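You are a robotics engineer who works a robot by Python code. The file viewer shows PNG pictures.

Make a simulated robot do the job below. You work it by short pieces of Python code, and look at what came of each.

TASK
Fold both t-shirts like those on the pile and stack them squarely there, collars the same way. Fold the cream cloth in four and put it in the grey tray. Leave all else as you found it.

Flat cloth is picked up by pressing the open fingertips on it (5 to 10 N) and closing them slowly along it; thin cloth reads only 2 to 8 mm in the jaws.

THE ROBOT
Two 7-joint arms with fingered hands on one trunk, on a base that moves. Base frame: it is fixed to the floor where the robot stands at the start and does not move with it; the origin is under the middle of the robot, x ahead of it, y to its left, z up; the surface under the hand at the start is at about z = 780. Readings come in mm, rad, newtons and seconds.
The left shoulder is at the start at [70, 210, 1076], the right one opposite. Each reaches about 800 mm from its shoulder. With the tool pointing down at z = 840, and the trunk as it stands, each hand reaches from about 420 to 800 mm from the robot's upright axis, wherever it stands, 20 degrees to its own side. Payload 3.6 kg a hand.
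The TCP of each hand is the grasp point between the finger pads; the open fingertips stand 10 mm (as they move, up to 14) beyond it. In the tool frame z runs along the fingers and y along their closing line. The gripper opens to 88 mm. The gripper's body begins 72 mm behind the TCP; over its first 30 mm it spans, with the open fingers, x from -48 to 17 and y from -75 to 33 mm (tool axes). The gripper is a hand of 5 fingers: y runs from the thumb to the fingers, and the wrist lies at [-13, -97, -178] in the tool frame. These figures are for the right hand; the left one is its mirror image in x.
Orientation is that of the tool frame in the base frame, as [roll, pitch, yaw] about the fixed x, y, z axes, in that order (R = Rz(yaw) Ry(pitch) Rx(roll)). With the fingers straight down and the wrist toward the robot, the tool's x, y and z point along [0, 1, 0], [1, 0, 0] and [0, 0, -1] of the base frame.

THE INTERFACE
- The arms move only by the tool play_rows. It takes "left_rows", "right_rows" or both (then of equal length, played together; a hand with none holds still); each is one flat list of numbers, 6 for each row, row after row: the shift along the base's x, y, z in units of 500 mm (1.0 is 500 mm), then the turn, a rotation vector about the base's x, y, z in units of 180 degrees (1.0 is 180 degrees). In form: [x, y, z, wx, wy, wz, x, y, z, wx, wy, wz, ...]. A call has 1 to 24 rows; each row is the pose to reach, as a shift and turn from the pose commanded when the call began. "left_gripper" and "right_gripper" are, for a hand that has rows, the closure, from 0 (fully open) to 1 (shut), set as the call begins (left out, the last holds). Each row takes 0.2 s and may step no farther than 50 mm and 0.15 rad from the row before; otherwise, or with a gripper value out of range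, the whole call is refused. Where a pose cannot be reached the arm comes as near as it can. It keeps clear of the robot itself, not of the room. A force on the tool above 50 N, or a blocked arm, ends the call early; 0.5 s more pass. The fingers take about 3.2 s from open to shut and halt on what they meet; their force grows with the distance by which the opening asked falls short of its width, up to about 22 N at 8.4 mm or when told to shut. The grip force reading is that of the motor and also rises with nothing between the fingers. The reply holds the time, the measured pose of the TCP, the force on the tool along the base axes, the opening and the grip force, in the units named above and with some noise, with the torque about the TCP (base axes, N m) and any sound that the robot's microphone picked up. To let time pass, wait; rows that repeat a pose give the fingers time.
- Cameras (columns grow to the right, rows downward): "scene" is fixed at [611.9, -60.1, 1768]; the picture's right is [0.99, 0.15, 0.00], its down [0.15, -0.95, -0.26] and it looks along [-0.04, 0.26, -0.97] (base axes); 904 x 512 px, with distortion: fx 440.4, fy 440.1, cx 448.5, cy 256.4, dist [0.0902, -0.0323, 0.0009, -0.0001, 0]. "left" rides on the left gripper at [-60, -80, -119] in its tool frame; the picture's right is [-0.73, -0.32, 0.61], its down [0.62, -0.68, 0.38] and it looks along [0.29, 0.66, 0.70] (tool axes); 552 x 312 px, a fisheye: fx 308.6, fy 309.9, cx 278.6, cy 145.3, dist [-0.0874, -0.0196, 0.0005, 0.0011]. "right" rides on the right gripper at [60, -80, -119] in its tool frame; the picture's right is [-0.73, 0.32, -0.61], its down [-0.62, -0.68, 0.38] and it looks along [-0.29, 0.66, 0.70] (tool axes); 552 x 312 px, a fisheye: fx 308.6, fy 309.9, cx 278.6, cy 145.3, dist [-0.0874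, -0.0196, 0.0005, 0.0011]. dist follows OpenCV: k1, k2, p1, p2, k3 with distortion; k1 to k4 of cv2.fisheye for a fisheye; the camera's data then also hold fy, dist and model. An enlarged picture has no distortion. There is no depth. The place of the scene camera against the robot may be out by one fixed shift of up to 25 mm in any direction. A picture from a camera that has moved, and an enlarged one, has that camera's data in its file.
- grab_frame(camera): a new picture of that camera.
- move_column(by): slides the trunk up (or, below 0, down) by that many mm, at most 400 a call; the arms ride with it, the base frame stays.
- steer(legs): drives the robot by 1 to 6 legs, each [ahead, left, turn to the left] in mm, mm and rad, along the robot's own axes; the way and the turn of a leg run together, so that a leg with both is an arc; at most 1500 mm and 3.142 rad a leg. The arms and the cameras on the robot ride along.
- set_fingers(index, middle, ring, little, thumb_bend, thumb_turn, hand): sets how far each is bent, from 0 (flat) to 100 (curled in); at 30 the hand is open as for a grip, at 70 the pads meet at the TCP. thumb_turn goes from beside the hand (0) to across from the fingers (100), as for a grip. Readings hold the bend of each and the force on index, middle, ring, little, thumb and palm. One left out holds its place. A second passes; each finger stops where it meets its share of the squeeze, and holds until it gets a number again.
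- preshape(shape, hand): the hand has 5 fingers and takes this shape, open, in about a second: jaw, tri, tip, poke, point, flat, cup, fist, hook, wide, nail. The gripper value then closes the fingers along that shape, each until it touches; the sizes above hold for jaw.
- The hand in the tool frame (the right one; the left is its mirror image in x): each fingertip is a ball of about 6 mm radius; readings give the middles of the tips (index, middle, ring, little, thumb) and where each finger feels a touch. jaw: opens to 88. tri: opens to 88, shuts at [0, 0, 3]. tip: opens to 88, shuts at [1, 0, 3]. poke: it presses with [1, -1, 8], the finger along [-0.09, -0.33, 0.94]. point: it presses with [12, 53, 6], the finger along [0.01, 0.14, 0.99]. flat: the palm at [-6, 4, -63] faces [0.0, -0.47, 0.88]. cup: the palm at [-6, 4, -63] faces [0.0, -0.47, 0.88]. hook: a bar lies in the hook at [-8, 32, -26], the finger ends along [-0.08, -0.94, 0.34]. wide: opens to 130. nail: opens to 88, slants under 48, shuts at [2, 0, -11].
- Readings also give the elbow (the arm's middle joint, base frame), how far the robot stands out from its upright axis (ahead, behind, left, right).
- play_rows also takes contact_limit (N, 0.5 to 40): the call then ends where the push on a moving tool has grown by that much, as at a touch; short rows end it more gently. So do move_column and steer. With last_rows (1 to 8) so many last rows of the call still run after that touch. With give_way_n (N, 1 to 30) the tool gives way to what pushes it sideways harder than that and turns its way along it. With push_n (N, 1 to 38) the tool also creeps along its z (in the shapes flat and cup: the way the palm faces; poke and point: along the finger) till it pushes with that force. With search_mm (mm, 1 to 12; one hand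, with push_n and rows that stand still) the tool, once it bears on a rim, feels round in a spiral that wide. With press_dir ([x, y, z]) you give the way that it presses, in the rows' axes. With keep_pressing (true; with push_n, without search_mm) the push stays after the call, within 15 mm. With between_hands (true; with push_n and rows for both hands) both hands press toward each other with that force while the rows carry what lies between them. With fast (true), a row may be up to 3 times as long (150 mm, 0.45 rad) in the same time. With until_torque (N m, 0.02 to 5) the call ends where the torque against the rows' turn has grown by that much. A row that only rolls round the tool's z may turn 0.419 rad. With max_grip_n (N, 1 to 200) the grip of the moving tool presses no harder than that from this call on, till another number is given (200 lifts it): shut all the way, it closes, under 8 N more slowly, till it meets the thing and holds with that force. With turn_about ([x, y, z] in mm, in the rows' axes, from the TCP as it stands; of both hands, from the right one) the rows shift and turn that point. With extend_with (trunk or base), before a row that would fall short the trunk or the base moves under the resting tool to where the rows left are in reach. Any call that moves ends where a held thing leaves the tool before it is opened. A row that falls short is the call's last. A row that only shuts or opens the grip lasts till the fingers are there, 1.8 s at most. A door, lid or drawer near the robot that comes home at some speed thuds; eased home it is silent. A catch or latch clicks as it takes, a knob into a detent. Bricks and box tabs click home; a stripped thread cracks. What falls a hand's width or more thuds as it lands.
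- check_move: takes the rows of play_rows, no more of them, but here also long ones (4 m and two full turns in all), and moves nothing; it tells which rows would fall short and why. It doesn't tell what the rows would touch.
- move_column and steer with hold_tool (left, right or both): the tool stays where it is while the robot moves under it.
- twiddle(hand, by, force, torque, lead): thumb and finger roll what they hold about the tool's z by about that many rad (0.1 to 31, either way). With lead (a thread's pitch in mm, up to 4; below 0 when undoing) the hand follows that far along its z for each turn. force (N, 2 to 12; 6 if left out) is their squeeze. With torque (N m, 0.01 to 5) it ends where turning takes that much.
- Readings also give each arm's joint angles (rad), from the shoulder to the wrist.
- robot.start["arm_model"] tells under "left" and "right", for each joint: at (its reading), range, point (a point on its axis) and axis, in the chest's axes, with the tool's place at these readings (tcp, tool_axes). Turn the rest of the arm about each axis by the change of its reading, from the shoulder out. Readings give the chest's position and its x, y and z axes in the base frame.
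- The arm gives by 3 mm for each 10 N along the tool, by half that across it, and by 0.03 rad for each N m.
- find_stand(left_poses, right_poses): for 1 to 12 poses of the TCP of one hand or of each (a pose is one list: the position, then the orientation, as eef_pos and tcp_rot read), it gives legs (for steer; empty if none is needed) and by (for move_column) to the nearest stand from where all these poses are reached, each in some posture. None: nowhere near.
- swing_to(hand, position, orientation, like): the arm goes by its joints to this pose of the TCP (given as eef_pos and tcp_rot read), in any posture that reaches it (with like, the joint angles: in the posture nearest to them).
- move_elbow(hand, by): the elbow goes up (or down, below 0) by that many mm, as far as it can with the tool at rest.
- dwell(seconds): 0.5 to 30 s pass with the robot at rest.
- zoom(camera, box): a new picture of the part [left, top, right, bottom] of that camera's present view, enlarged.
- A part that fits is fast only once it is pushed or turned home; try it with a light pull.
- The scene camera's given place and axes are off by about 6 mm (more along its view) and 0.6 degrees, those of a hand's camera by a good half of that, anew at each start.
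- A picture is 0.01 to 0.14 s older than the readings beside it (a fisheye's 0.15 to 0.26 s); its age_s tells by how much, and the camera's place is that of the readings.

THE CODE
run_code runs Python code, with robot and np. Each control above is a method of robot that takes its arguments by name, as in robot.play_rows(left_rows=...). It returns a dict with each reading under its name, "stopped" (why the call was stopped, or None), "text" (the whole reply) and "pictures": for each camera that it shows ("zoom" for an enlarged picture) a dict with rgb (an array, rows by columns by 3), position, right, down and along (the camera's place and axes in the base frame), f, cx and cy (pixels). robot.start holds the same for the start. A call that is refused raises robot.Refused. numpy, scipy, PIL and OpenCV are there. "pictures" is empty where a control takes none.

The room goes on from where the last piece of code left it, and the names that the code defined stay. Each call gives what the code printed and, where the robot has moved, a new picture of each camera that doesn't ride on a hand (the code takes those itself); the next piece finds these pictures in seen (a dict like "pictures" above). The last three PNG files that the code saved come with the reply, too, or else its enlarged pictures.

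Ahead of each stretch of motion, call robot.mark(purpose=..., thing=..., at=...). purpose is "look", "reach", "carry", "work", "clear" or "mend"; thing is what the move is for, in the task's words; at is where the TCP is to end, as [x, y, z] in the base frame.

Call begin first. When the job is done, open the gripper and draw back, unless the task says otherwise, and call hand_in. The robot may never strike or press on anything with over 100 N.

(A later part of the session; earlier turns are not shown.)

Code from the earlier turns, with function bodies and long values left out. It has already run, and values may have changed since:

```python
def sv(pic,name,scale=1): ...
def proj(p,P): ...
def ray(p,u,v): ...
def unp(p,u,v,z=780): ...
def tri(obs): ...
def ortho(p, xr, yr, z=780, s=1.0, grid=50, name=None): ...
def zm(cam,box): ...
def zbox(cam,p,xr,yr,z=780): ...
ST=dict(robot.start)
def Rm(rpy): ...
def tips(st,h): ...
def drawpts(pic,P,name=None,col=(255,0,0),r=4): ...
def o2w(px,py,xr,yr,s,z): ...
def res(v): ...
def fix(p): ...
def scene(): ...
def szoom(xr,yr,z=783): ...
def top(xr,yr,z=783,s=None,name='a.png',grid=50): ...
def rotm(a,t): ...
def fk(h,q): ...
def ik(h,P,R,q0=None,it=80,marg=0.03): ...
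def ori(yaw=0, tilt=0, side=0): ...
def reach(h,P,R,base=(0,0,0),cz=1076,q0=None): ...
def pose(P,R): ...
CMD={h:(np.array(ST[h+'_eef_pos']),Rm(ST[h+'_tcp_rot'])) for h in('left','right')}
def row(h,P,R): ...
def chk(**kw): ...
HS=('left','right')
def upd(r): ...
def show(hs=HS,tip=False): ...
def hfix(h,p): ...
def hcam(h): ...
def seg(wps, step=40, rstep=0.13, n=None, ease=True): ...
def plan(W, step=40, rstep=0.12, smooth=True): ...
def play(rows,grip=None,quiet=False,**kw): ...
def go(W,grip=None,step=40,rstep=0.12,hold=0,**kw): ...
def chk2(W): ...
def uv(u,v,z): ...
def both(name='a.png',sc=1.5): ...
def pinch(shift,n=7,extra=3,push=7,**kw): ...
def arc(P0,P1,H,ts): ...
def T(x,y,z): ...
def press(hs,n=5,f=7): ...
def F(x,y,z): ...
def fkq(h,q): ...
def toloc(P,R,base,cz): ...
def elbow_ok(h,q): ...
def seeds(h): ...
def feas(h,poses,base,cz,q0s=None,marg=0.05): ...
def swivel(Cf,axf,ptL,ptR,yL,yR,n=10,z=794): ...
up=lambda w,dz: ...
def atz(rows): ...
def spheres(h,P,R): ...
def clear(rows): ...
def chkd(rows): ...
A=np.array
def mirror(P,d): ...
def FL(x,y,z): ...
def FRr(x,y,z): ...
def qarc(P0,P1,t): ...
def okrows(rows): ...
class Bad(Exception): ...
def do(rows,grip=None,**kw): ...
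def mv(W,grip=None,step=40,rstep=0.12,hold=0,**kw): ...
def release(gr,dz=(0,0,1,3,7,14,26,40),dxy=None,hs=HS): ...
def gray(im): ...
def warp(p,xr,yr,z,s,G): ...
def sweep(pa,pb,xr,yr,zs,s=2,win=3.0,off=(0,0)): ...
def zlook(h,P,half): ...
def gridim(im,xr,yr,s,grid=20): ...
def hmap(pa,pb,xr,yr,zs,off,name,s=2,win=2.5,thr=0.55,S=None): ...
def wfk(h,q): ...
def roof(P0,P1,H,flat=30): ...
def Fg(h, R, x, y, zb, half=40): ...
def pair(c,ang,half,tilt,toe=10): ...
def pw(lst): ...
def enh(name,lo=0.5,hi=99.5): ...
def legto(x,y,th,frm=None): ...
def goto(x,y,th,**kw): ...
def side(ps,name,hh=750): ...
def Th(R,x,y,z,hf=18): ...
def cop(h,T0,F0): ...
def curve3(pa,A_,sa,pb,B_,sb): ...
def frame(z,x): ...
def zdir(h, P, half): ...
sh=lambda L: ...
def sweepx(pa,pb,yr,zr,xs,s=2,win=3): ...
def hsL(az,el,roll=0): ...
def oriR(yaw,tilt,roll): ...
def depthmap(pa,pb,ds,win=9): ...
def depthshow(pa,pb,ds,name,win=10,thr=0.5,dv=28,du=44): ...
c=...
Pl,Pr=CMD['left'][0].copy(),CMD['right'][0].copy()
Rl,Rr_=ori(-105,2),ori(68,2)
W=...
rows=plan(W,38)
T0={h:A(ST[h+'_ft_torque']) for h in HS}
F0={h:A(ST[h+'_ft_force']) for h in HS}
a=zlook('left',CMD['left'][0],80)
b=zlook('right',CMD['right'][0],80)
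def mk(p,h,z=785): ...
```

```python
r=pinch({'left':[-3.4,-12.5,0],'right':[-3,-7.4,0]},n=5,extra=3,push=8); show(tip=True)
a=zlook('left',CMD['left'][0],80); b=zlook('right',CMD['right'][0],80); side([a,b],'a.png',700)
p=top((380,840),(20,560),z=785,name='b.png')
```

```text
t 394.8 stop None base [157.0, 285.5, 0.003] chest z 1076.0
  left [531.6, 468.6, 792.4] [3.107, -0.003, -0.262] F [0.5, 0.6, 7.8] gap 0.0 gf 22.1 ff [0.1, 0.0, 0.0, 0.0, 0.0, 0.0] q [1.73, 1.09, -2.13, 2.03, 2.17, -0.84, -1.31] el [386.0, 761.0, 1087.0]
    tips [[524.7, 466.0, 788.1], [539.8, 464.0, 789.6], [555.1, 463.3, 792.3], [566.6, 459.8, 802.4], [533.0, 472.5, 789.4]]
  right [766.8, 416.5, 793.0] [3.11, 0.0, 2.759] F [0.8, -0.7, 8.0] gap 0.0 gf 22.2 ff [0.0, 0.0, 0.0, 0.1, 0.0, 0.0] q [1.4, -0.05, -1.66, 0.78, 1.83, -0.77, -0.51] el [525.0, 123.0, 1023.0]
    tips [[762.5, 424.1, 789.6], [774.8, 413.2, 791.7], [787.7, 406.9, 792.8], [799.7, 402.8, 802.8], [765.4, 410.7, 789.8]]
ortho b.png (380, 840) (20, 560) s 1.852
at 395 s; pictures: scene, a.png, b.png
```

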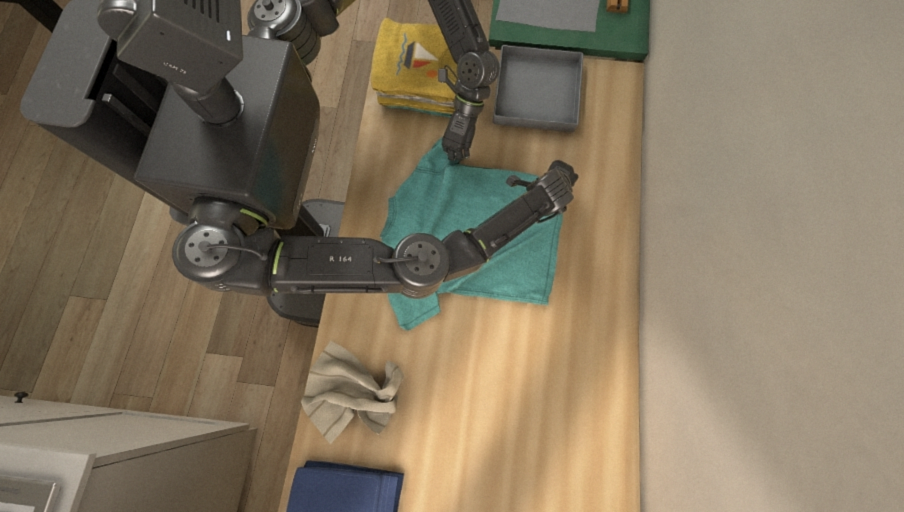

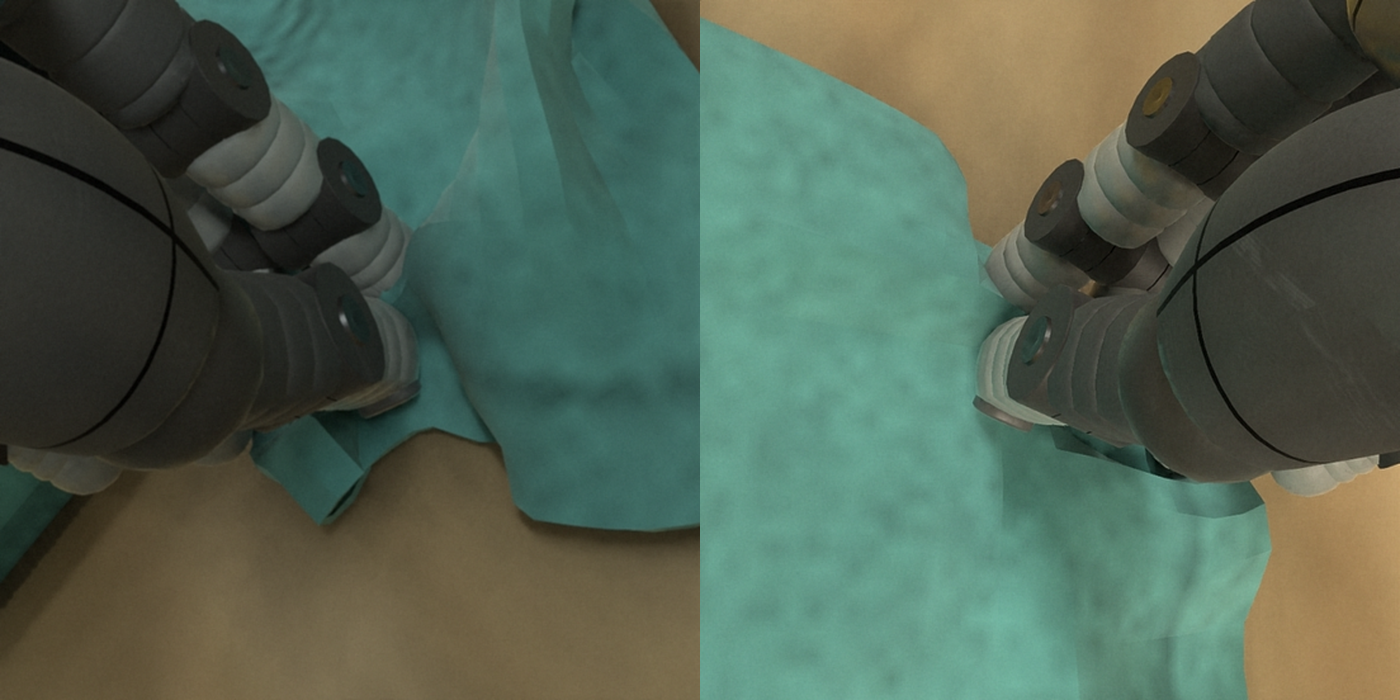

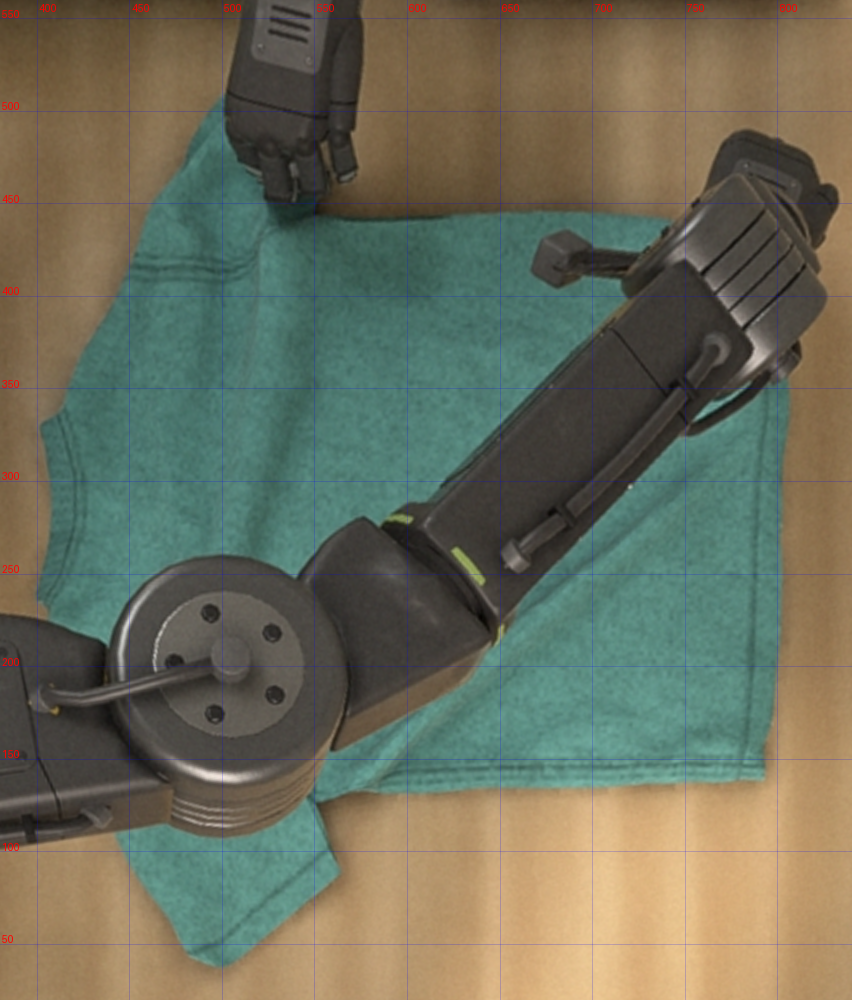

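```python
robot.mark(purpose='work',thing='teal t-shirt',at=[522,292,803])
Pl,Pr=CMD['left'][0].copy(),CMD['right'][0].copy()
L=[(531,466,803),(529,425,845),(526,388,872),(524,362,872),(522,325,838),(521,303,815)]
Rr=[(767,415,799),(769,402,813),(771,388,823),(772,376,823),(773,366,815),(773,361,809)]
W={'left':[(A(p,float),ori(-105+25*i/5,2)) for i,p in enumerate(L)],'right':[(A(p,float),ori(68+6*i/5,2)) for i,p in enumerate(Rr)]}
rows=plan(W,20); chkd(rows)
r=do(rows); show()
p=top((380,840),(20,560),z=788,name='a.png'); both('b.png',1.5)
```

```text
every row is in reach
rows 12 clear (np.float64(97.7), 6)
t 397.9 stop None base [157.0, 285.5, 0.003] chest z 1077.1
  left [519.8, 303.1, 812.6] [3.11, 0.007, 0.178] F [-0.7, -0.4, 0.2] gap 0.0 gf 3.1 ff [0.0, 0.0, 0.0, 0.0, 0.0, 0.0] q [1.8, 0.64, -2.15, 2.23, 1.21, -0.45, 0.35] el [480.0, 664.0, 1122.0]
  right [772.2, 360.2, 805.9] [3.11, -0.002, 2.859] F [0.1, -0.2, 0.8] gap 0.0 gf 21.7 ff [0.0, 0.1, 0.0, 0.0, 0.0, 0.1] q [1.4, 0.11, -1.59, 0.89, 1.87, -0.86, -0.68] el [529.0, 74.0, 1025.0]
ortho a.png (380, 840) (20, 560) s 1.852
at 398 s; pictures: scene, a.png, b.png
```

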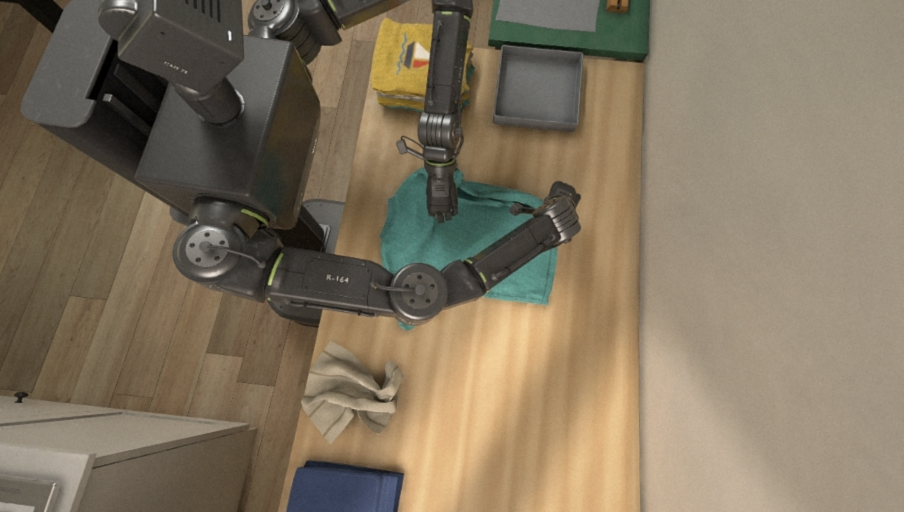

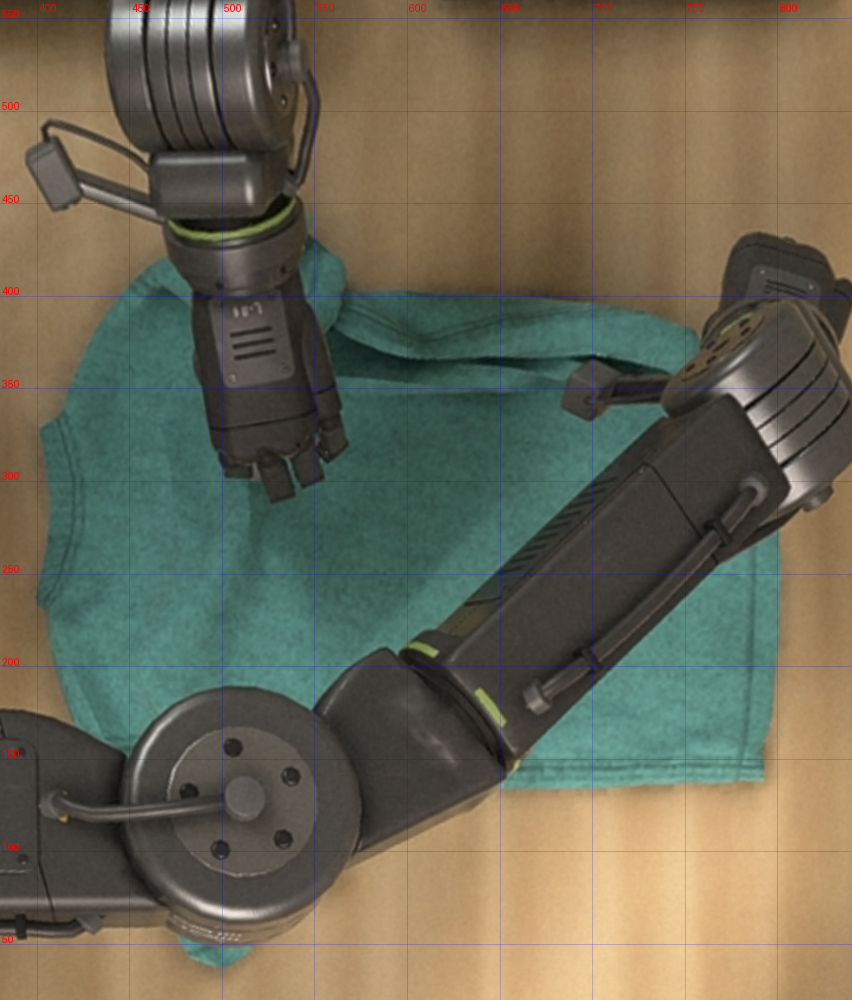

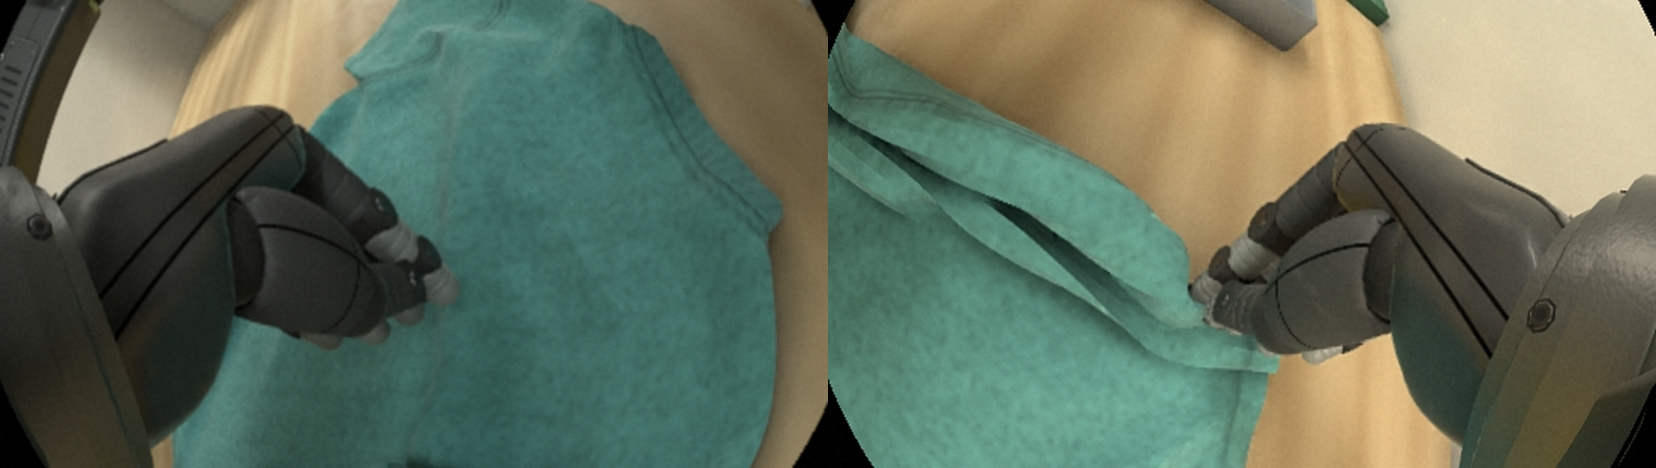

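```python
robot.mark(purpose='mend',thing='teal t-shirt',at=[560,470,880])
W={'left':[(A([525,340,860.]),ori(-80,2)),(A([545,460,890.]),ori(-90,0))],'right':[(A([771,385,806.]),ori(72,2)),(A([770,419,797.]),ori(68,2))]}
r=mv(W,grip={'left':0.55},step=28); show()
p=top((380,840),(240,560),z=788,name='a.png'); a=zlook('left',[520,420,790],100); b=zlook('right',[680,410,790],110); side([a,b],'b.png',828)
```

```text
t 400.6 stop None base [156.9, 285.5, 0.003] chest z 1078.6
  left [545.1, 460.0, 889.5] [3.136, -0.005, 0.002] F [-0.8, -1.2, -0.6] gap 39.5 gf 0.0 ff [0.1, 0.0, 0.0, 0.0, 0.0, 0.0] q [1.92, 1.18, -2.01, 2.15, 2.08, -0.9, -0.82] el [362.0, 772.0, 1116.0]
  right [769.9, 419.7, 796.7] [3.103, 0.003, 2.761] F [-0.2, -0.8, 0.6] gap 0.0 gf 21.9 ff [0.0, 0.0, 0.0, 0.0, 0.1, 0.0] q [1.39, -0.06, -1.62, 0.76, 1.79, -0.78, -0.52] el [524.0, 125.0, 1022.0]
ortho a.png (380, 840) (240, 560) s 2.391
at 401 s; pictures: scene, a.png, b.png
```

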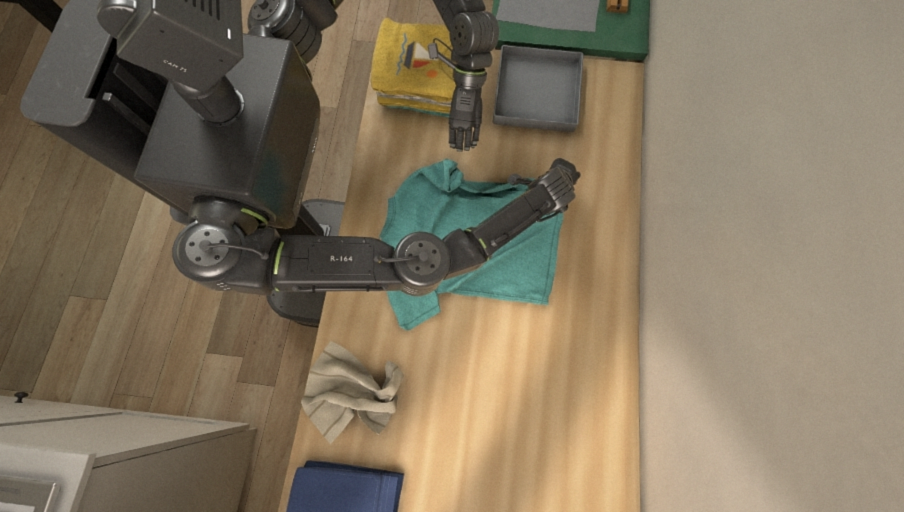

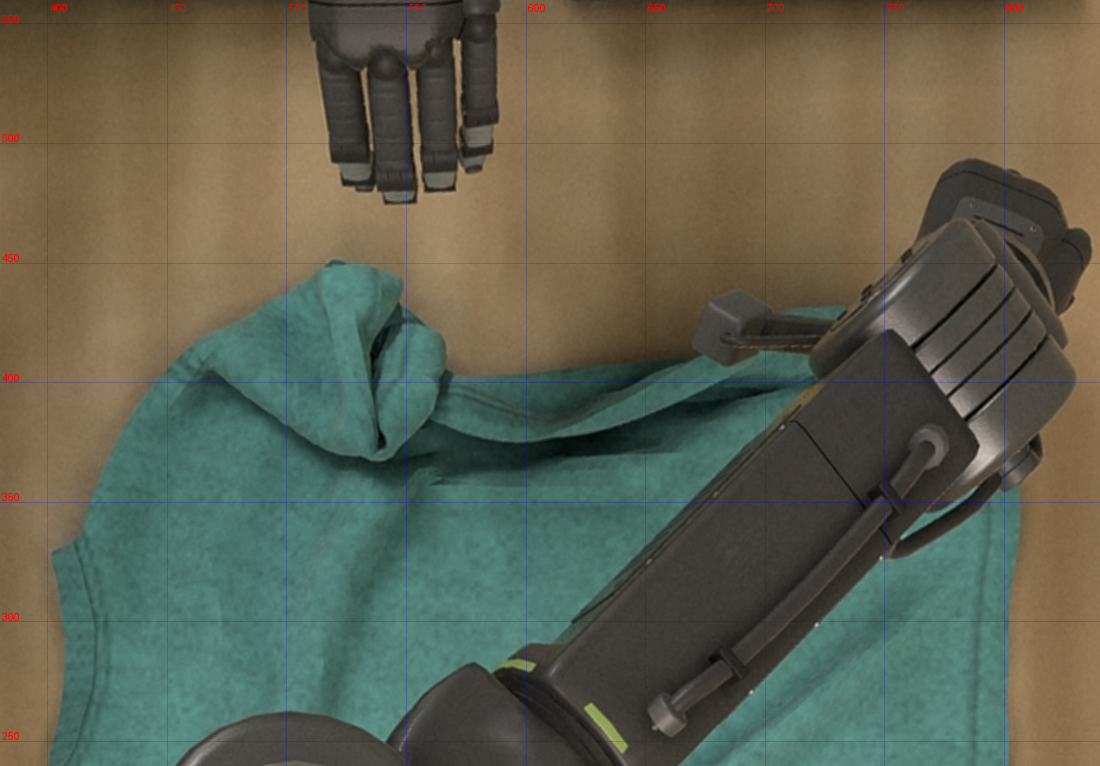

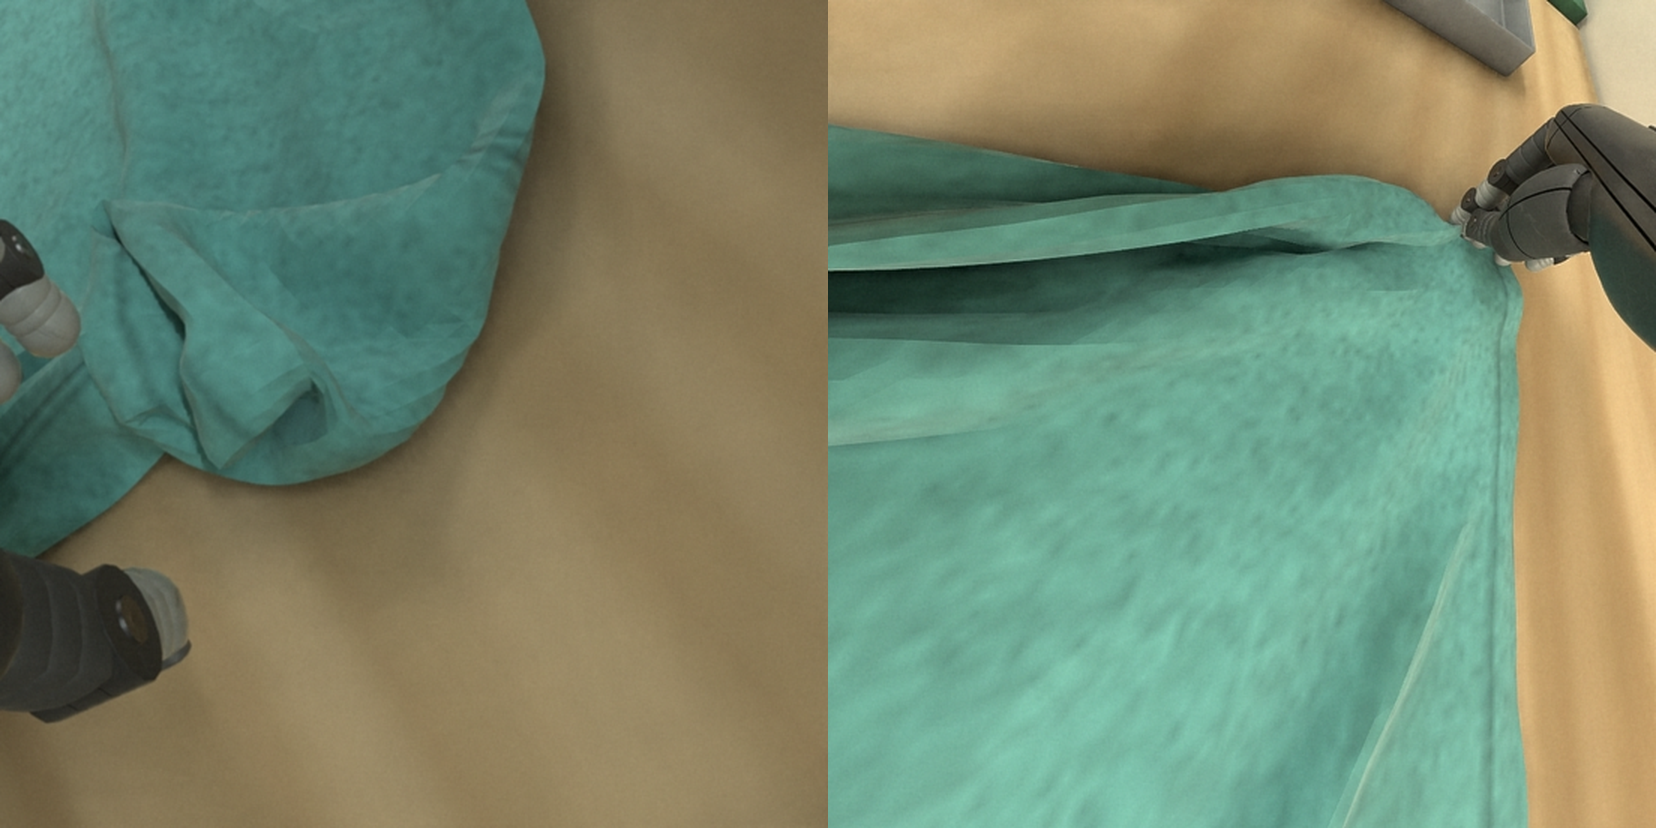

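```python
a=zlook('left',[525,410,805],60); Sz=szoom((460,600),(350,480),805)
side([a,Sz],'a.png',700); enh('a.png'); print(Sz['rgb'].shape)
b=zlook('right',[525,410,805],40); sv(b,'b.png',1.3)
_=depthshow(a,Sz,np.arange(170,290,1.5),'c.png',win=14,thr=0.45)
```

```text
(513, 904, 3)
at 401 s; pictures: a.png, b.png, c.png
```

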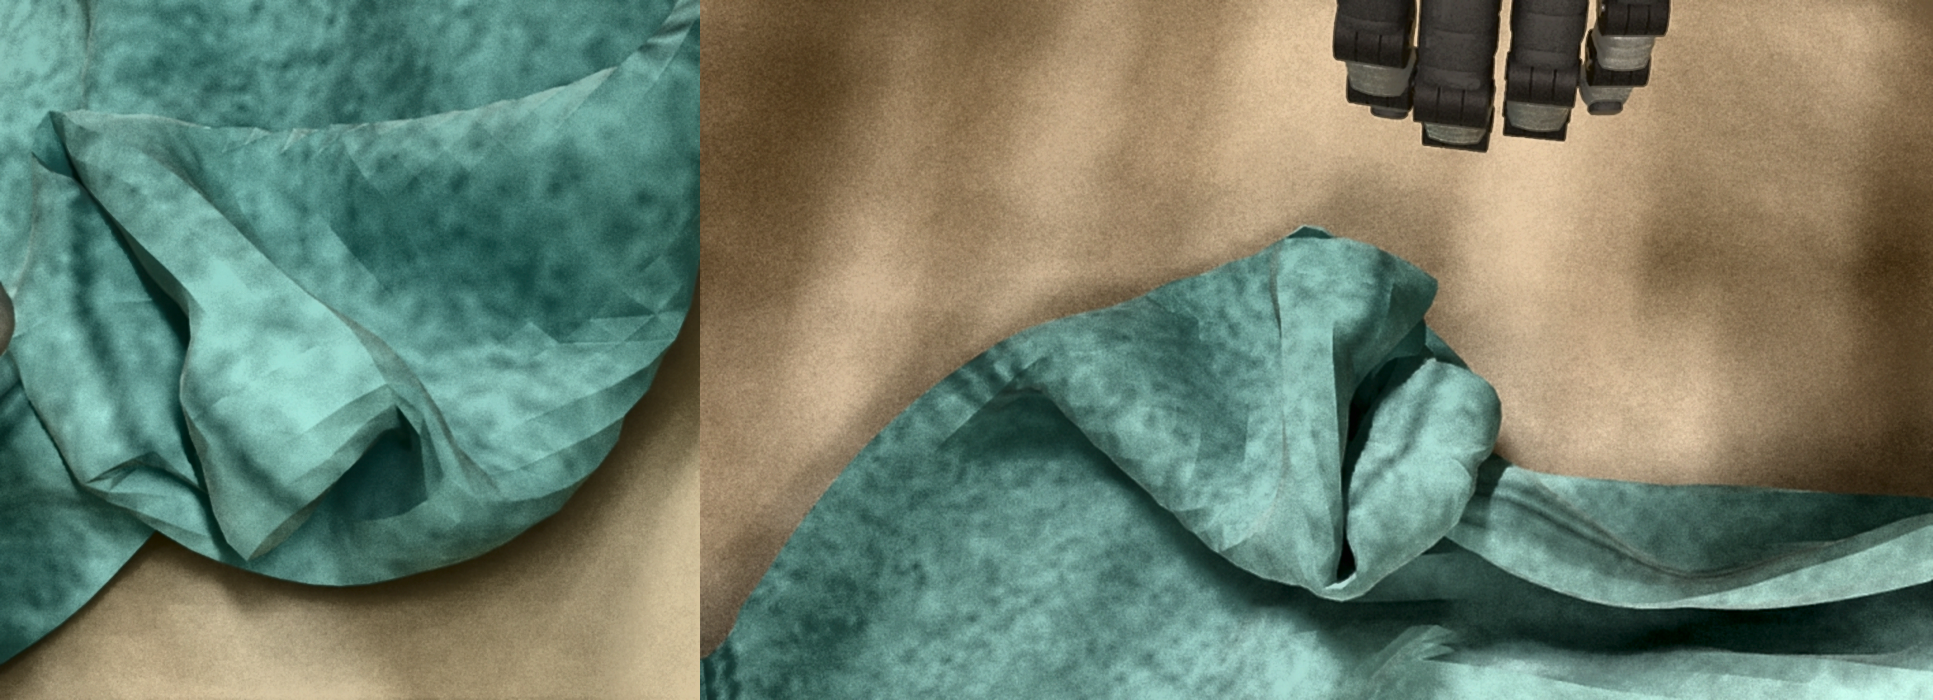

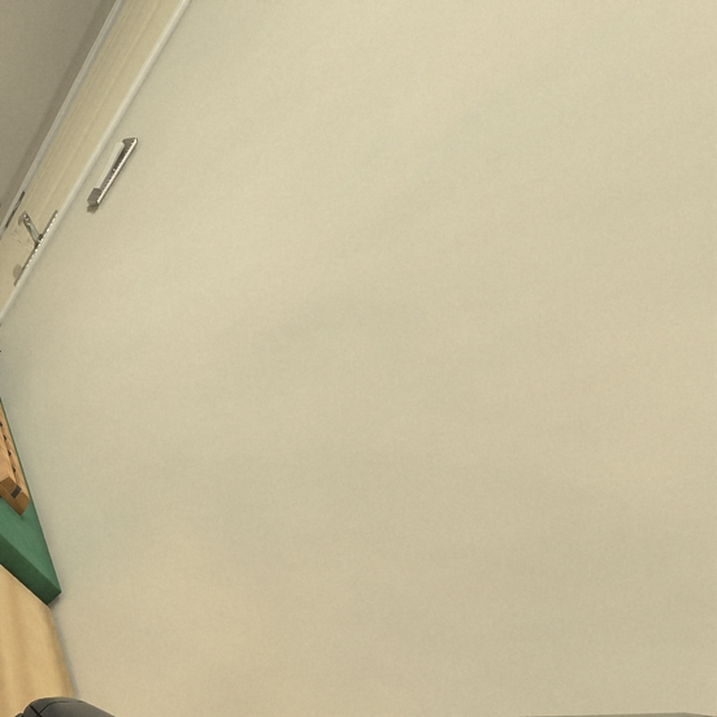

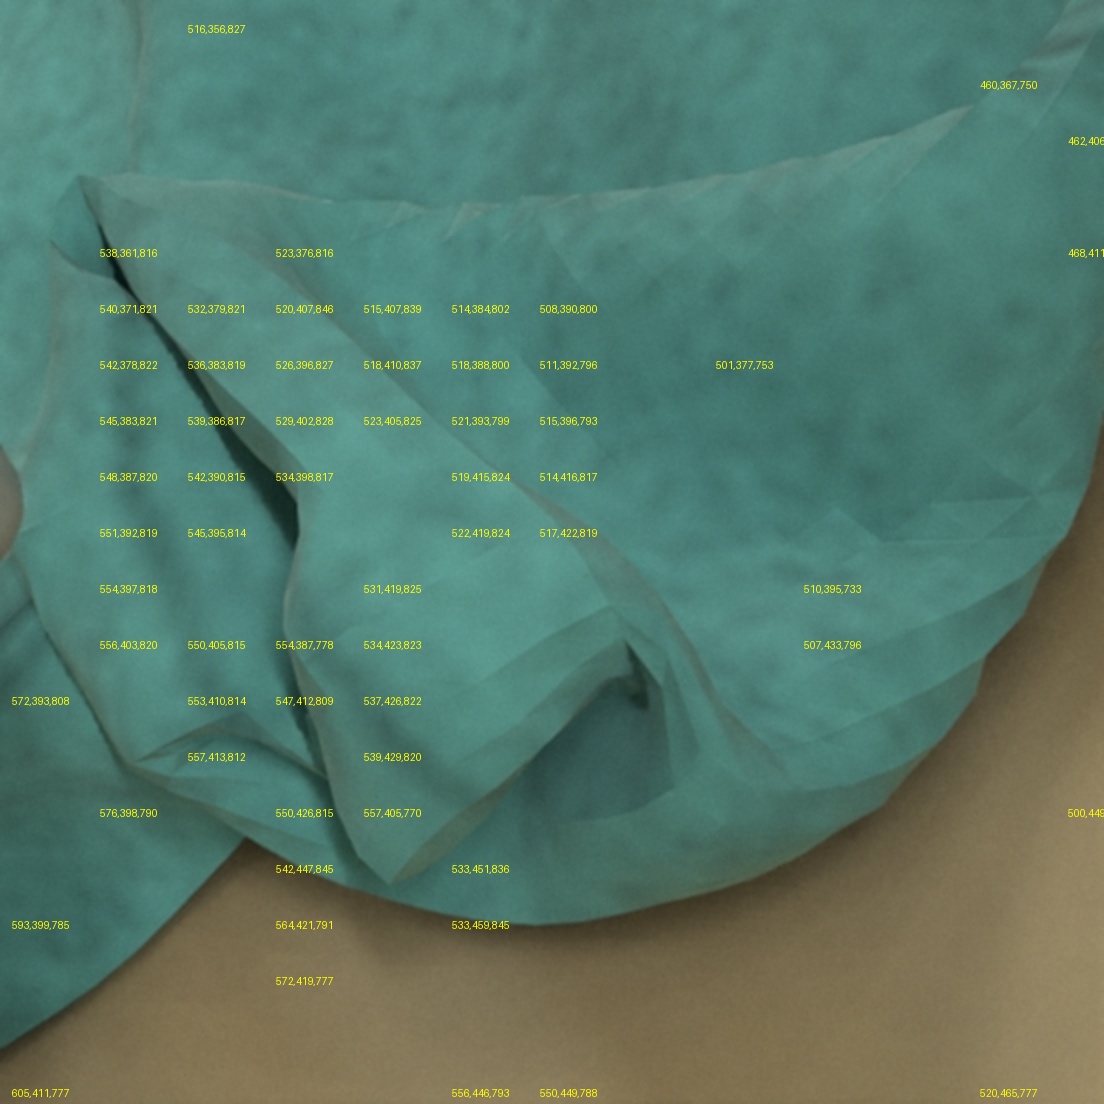

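```python
robot.mark(purpose='mend',thing='teal t-shirt',at=[535,369,810])
Rg=ori(-18,0)
W={'left':[(A([540,405,880.]),ori(-50,0)),(A([536,372,850.]),Rg),(A([535,369,810.]),Rg)]}
rows=plan(W,25); chkd(rows)
r=do(rows,grip={'left':0.6}); show(['left'],tip=True)
a=zlook('left',CMD['left'][0],80); Sz=szoom((460,600),(330,460),805); side([a,Sz],'a.png',650)
```

```text
every row is in reach
rows 13 clear (np.float64(65.8), 8)
t 403.8 stop None base [157.0, 285.5, 0.003] chest z 1079.1
  left [535.5, 368.8, 810.2] [-3.135, 0.005, 1.253] F [-0.3, -0.2, 0.2] gap 36.0 gf 0.0 ff [0.1, 0.0, 0.0, 0.0, 0.0, 0.1] q [1.69, 0.72, -2.08, 2.46, 0.6, -1.23, 1.69] el [471.0, 683.0, 1094.0]
    tips [[556.1, 356.2, 806.5], [560.0, 370.2, 807.7], [565.4, 383.6, 809.8], [571.3, 394.8, 819.6], [512.9, 377.0, 809.2]]
at 404 s; pictures: scene, a.png
```

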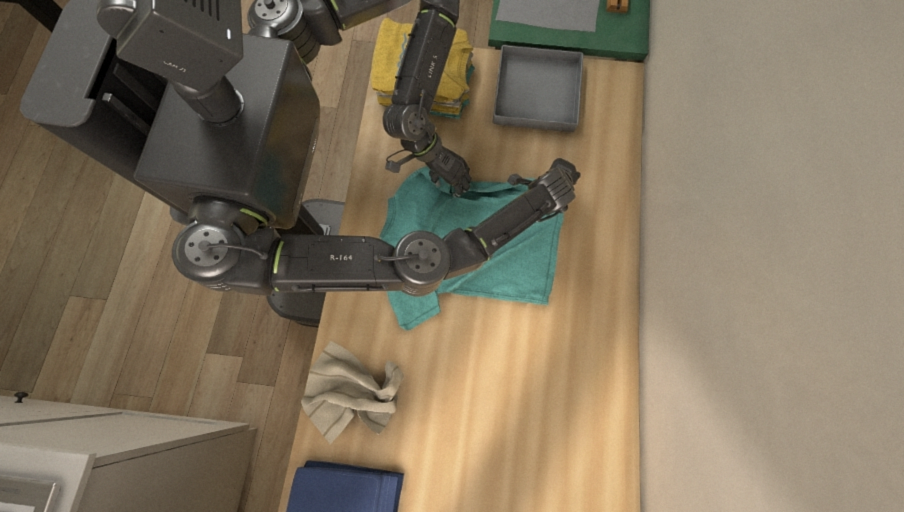

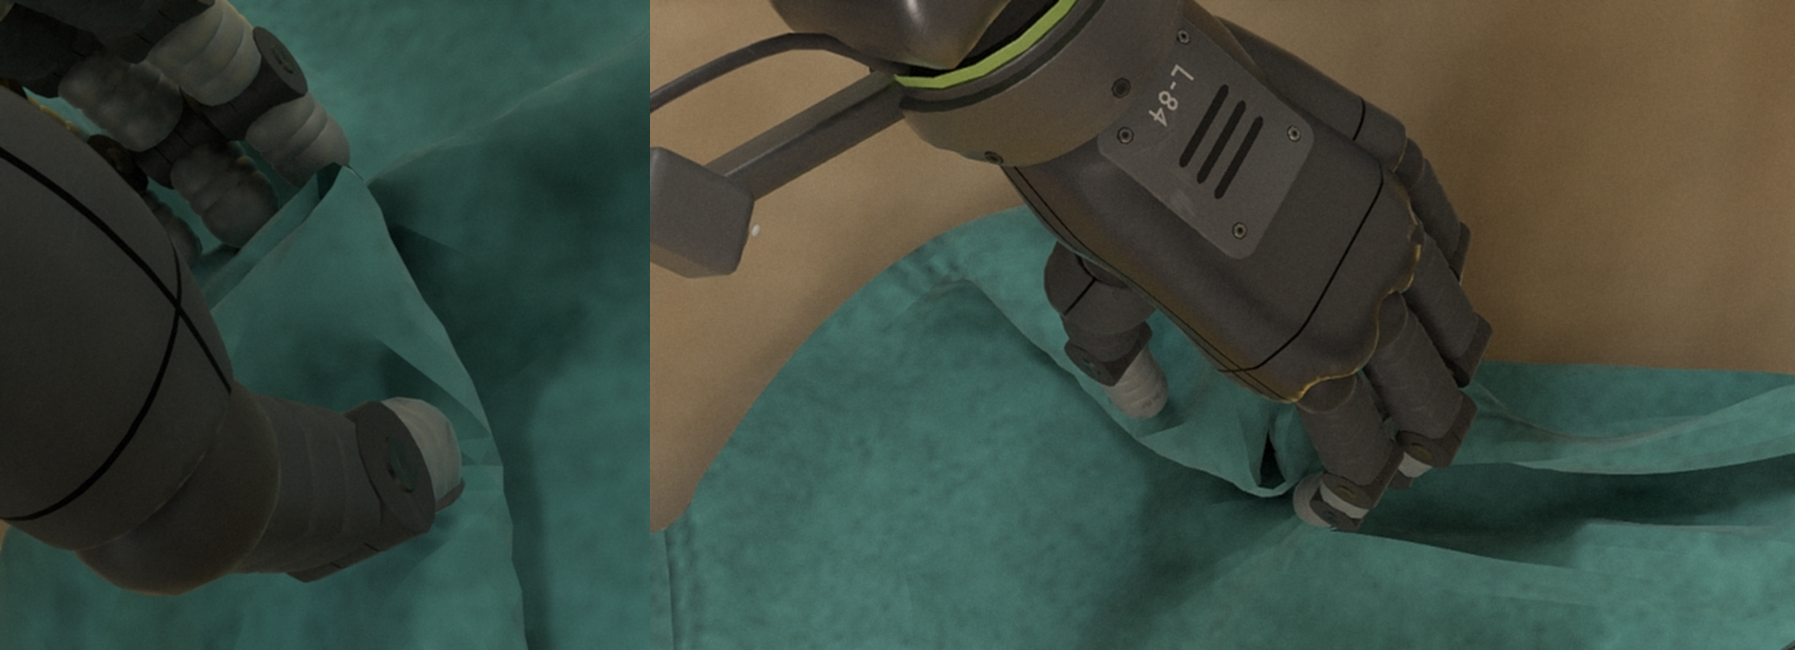

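```python
P0=CMD['left'][0].copy()
rows={'left':[(P0+A([1,5,-2])*min(1,(i+1)/3),Rg) for i in range(9)]}
r=do(rows,grip={'left':1}); show(['left'],tip=True); a=zlook('left',CMD['left'][0],80)
robot.mark(purpose='work',thing='teal t-shirt',at=[490,395,915])
W={'left':[(A([525,392,845.]),ori(-35,0)),(A([505,405,890.]),ori(-55,-3)),(A([492,395,920.]),ori(-64,-6))],'right':[(A([771,413,812.]),ori(69,6)),(A([773,400,830.]),ori(71,14)),(A([774,386,843.]),ori(73,22))]}
r=mv(W,step=20); show()
p=top((380,840),(200,560),z=788,name='a.png'); b=zlook('left',CMD['left'][0]+[0,0,-60],130); c=zlook('right',[700,390,810],120); side([a,b,c],'b.png',560)
```

```text
t 406.4 stop None base [157.0, 285.5, 0.003] chest z 1079.1
  left [536.0, 374.1, 807.9] [3.142, 0.002, 1.253] F [-0.1, -1.2, 0.0] gap 0.0 gf 22.2 ff [0.1, 0.0, 0.1, 0.0, 0.1, 0.0] q [1.68, 0.74, -2.09, 2.47, 0.57, -1.22, 1.68] el [467.0, 688.0, 1092.0]
    tips [[536.7, 368.3, 803.6], [540.8, 382.5, 804.5], [542.2, 396.8, 806.9], [547.5, 407.3, 817.4], [527.6, 377.3, 804.4]]
left hand would fall short: row 3, 4, 5 (row 3: joint 4 at its end (1 is at the shoulder); short by 9.0 mm and 0.052 rad; another posture of the arm reaches the last pose; with extend_with the robot looks for a place from which the rows are in reach)
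Traceback (most recent call last):
  File "code156", line 6, in <module>
    r=mv(W,step=20); show()
  File "code52", line 18, in mv
    return do(rows,grip,**kw)
  File "code52", line 11, in do
    if not okrows(rows): raise Bad('not played')
                         ^^^^^^^^^^^^^^^^^^^^^^^
Bad: not played
at 407 s; pictures: scene, 782_zoom.png
```

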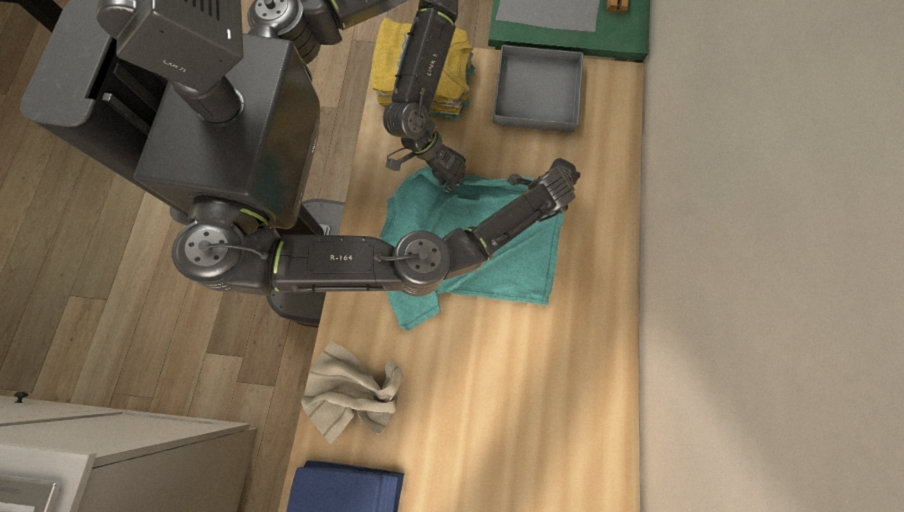

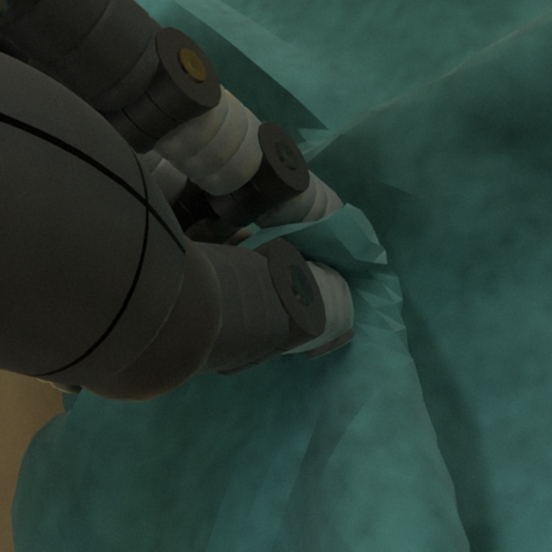

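```python
W={'left':[(A([533,388,840.]),ori(-38,-1)),(A([515,402,885.]),ori(-60,-4)),(A([498,395,920.]),ori(-70,-6))],'right':[(A([771,413,812.]),ori(69,6)),(A([773,400,830.]),ori(71,14)),(A([774,386,843.]),ori(73,22))]}
r=mv(W,step=20); show()
p=top((380,840),(200,560),z=788,name='a.png'); b=zlook('left',CMD['left'][0]+[0,0,-60],130); c=zlook('right',[700,390,810],120); side([b,c],'b.png',800)
```

```text
t 409.0 stop None base [157.0, 285.5, 0.003] chest z 1078.8
  left [498.2, 395.4, 920.7] [-3.046, -0.005, 0.352] F [-0.3, 0.1, -0.9] gap 0.0 gf 22.1 ff [0.0, 0.0, 0.1, 0.0, 0.0, 0.1] q [2.14, 1.0, -2.06, 2.45, 1.66, -0.8, 0.18] el [388.0, 745.0, 1168.0]
  right [773.1, 385.7, 843.1] [2.761, -0.002, 2.844] F [-0.2, -0.1, -0.2] gap 0.0 gf 2.6 ff [0.0, 0.1, 0.1, 0.0, 0.0, 0.0] q [1.29, 0.23, -1.41, 1.07, 1.94, -0.65, -0.8] el [520.0, 37.0, 998.0]
ortho a.png (380, 840) (200, 560) s 2.391
at 409 s; pictures: scene, a.png, b.png
```

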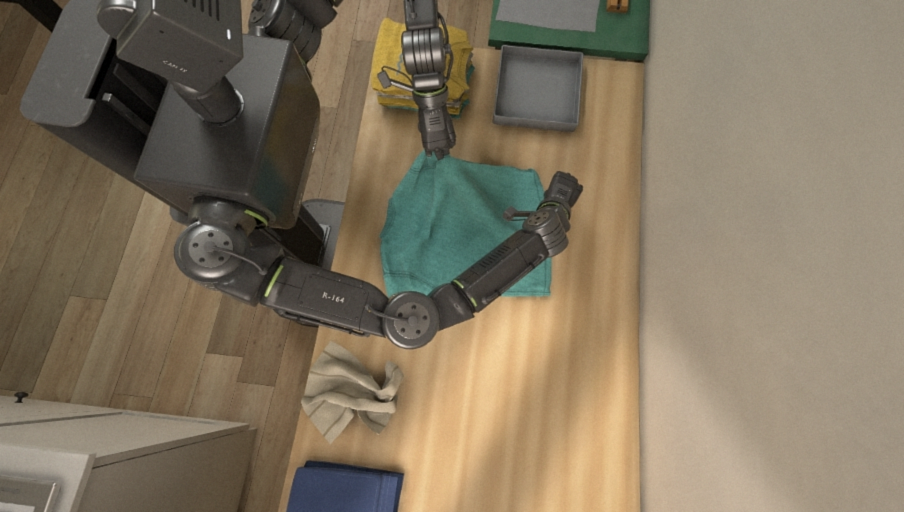

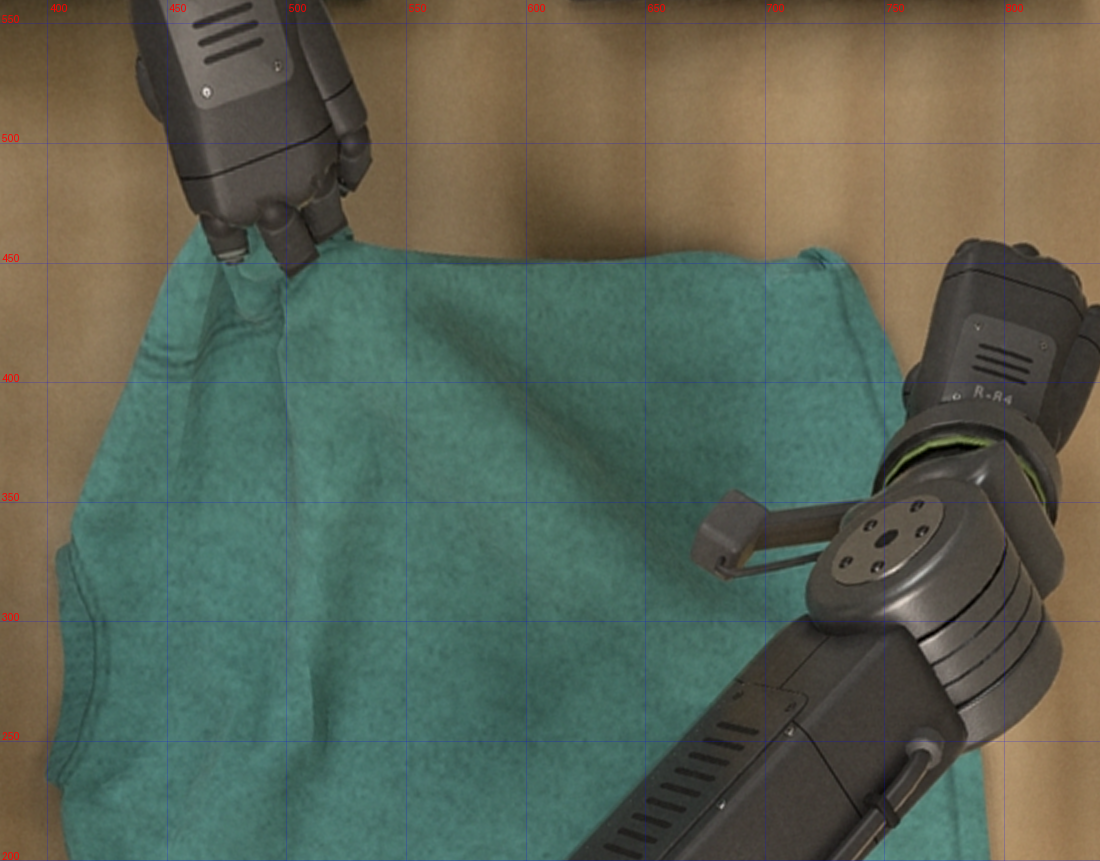

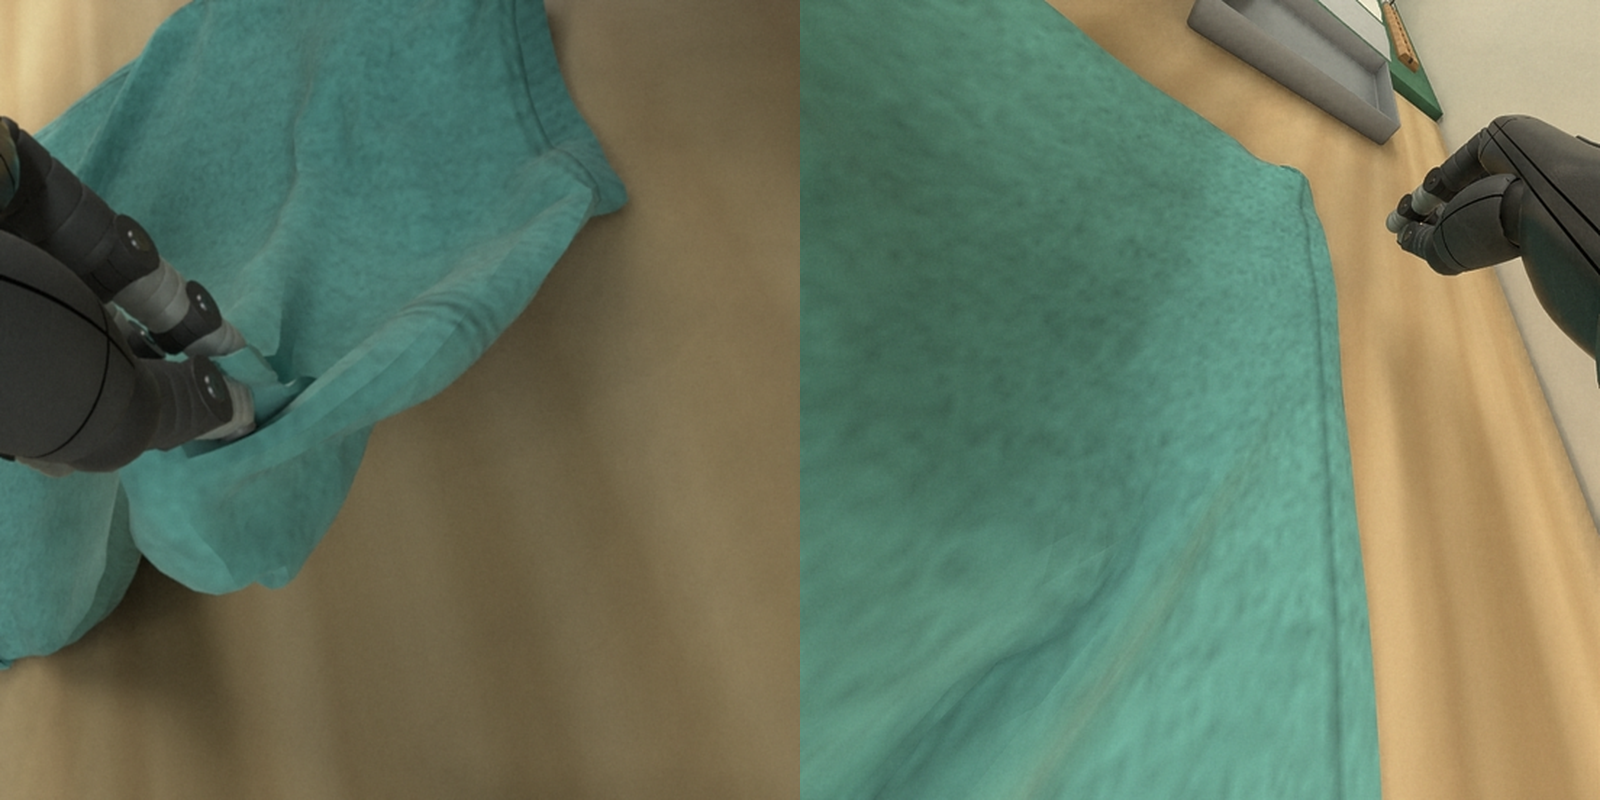

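```python
a=zlook('left',CMD['left'][0]+[0,0,-25],60); b=hfix('left',zm('left',[230,200,400,312])); side([a,b],'a.png',828); enh('a.png')
p=top((400,600),(340,500),z=860,name='b.png'); enh('b.png')
c=zlook('right',[500,400,870],60); sv(c,'c.png',1.5)
```

```text
ortho b.png (400, 600) (340, 500) s 5.5
at 409 s; pictures: a.png, b.png, c.png
```

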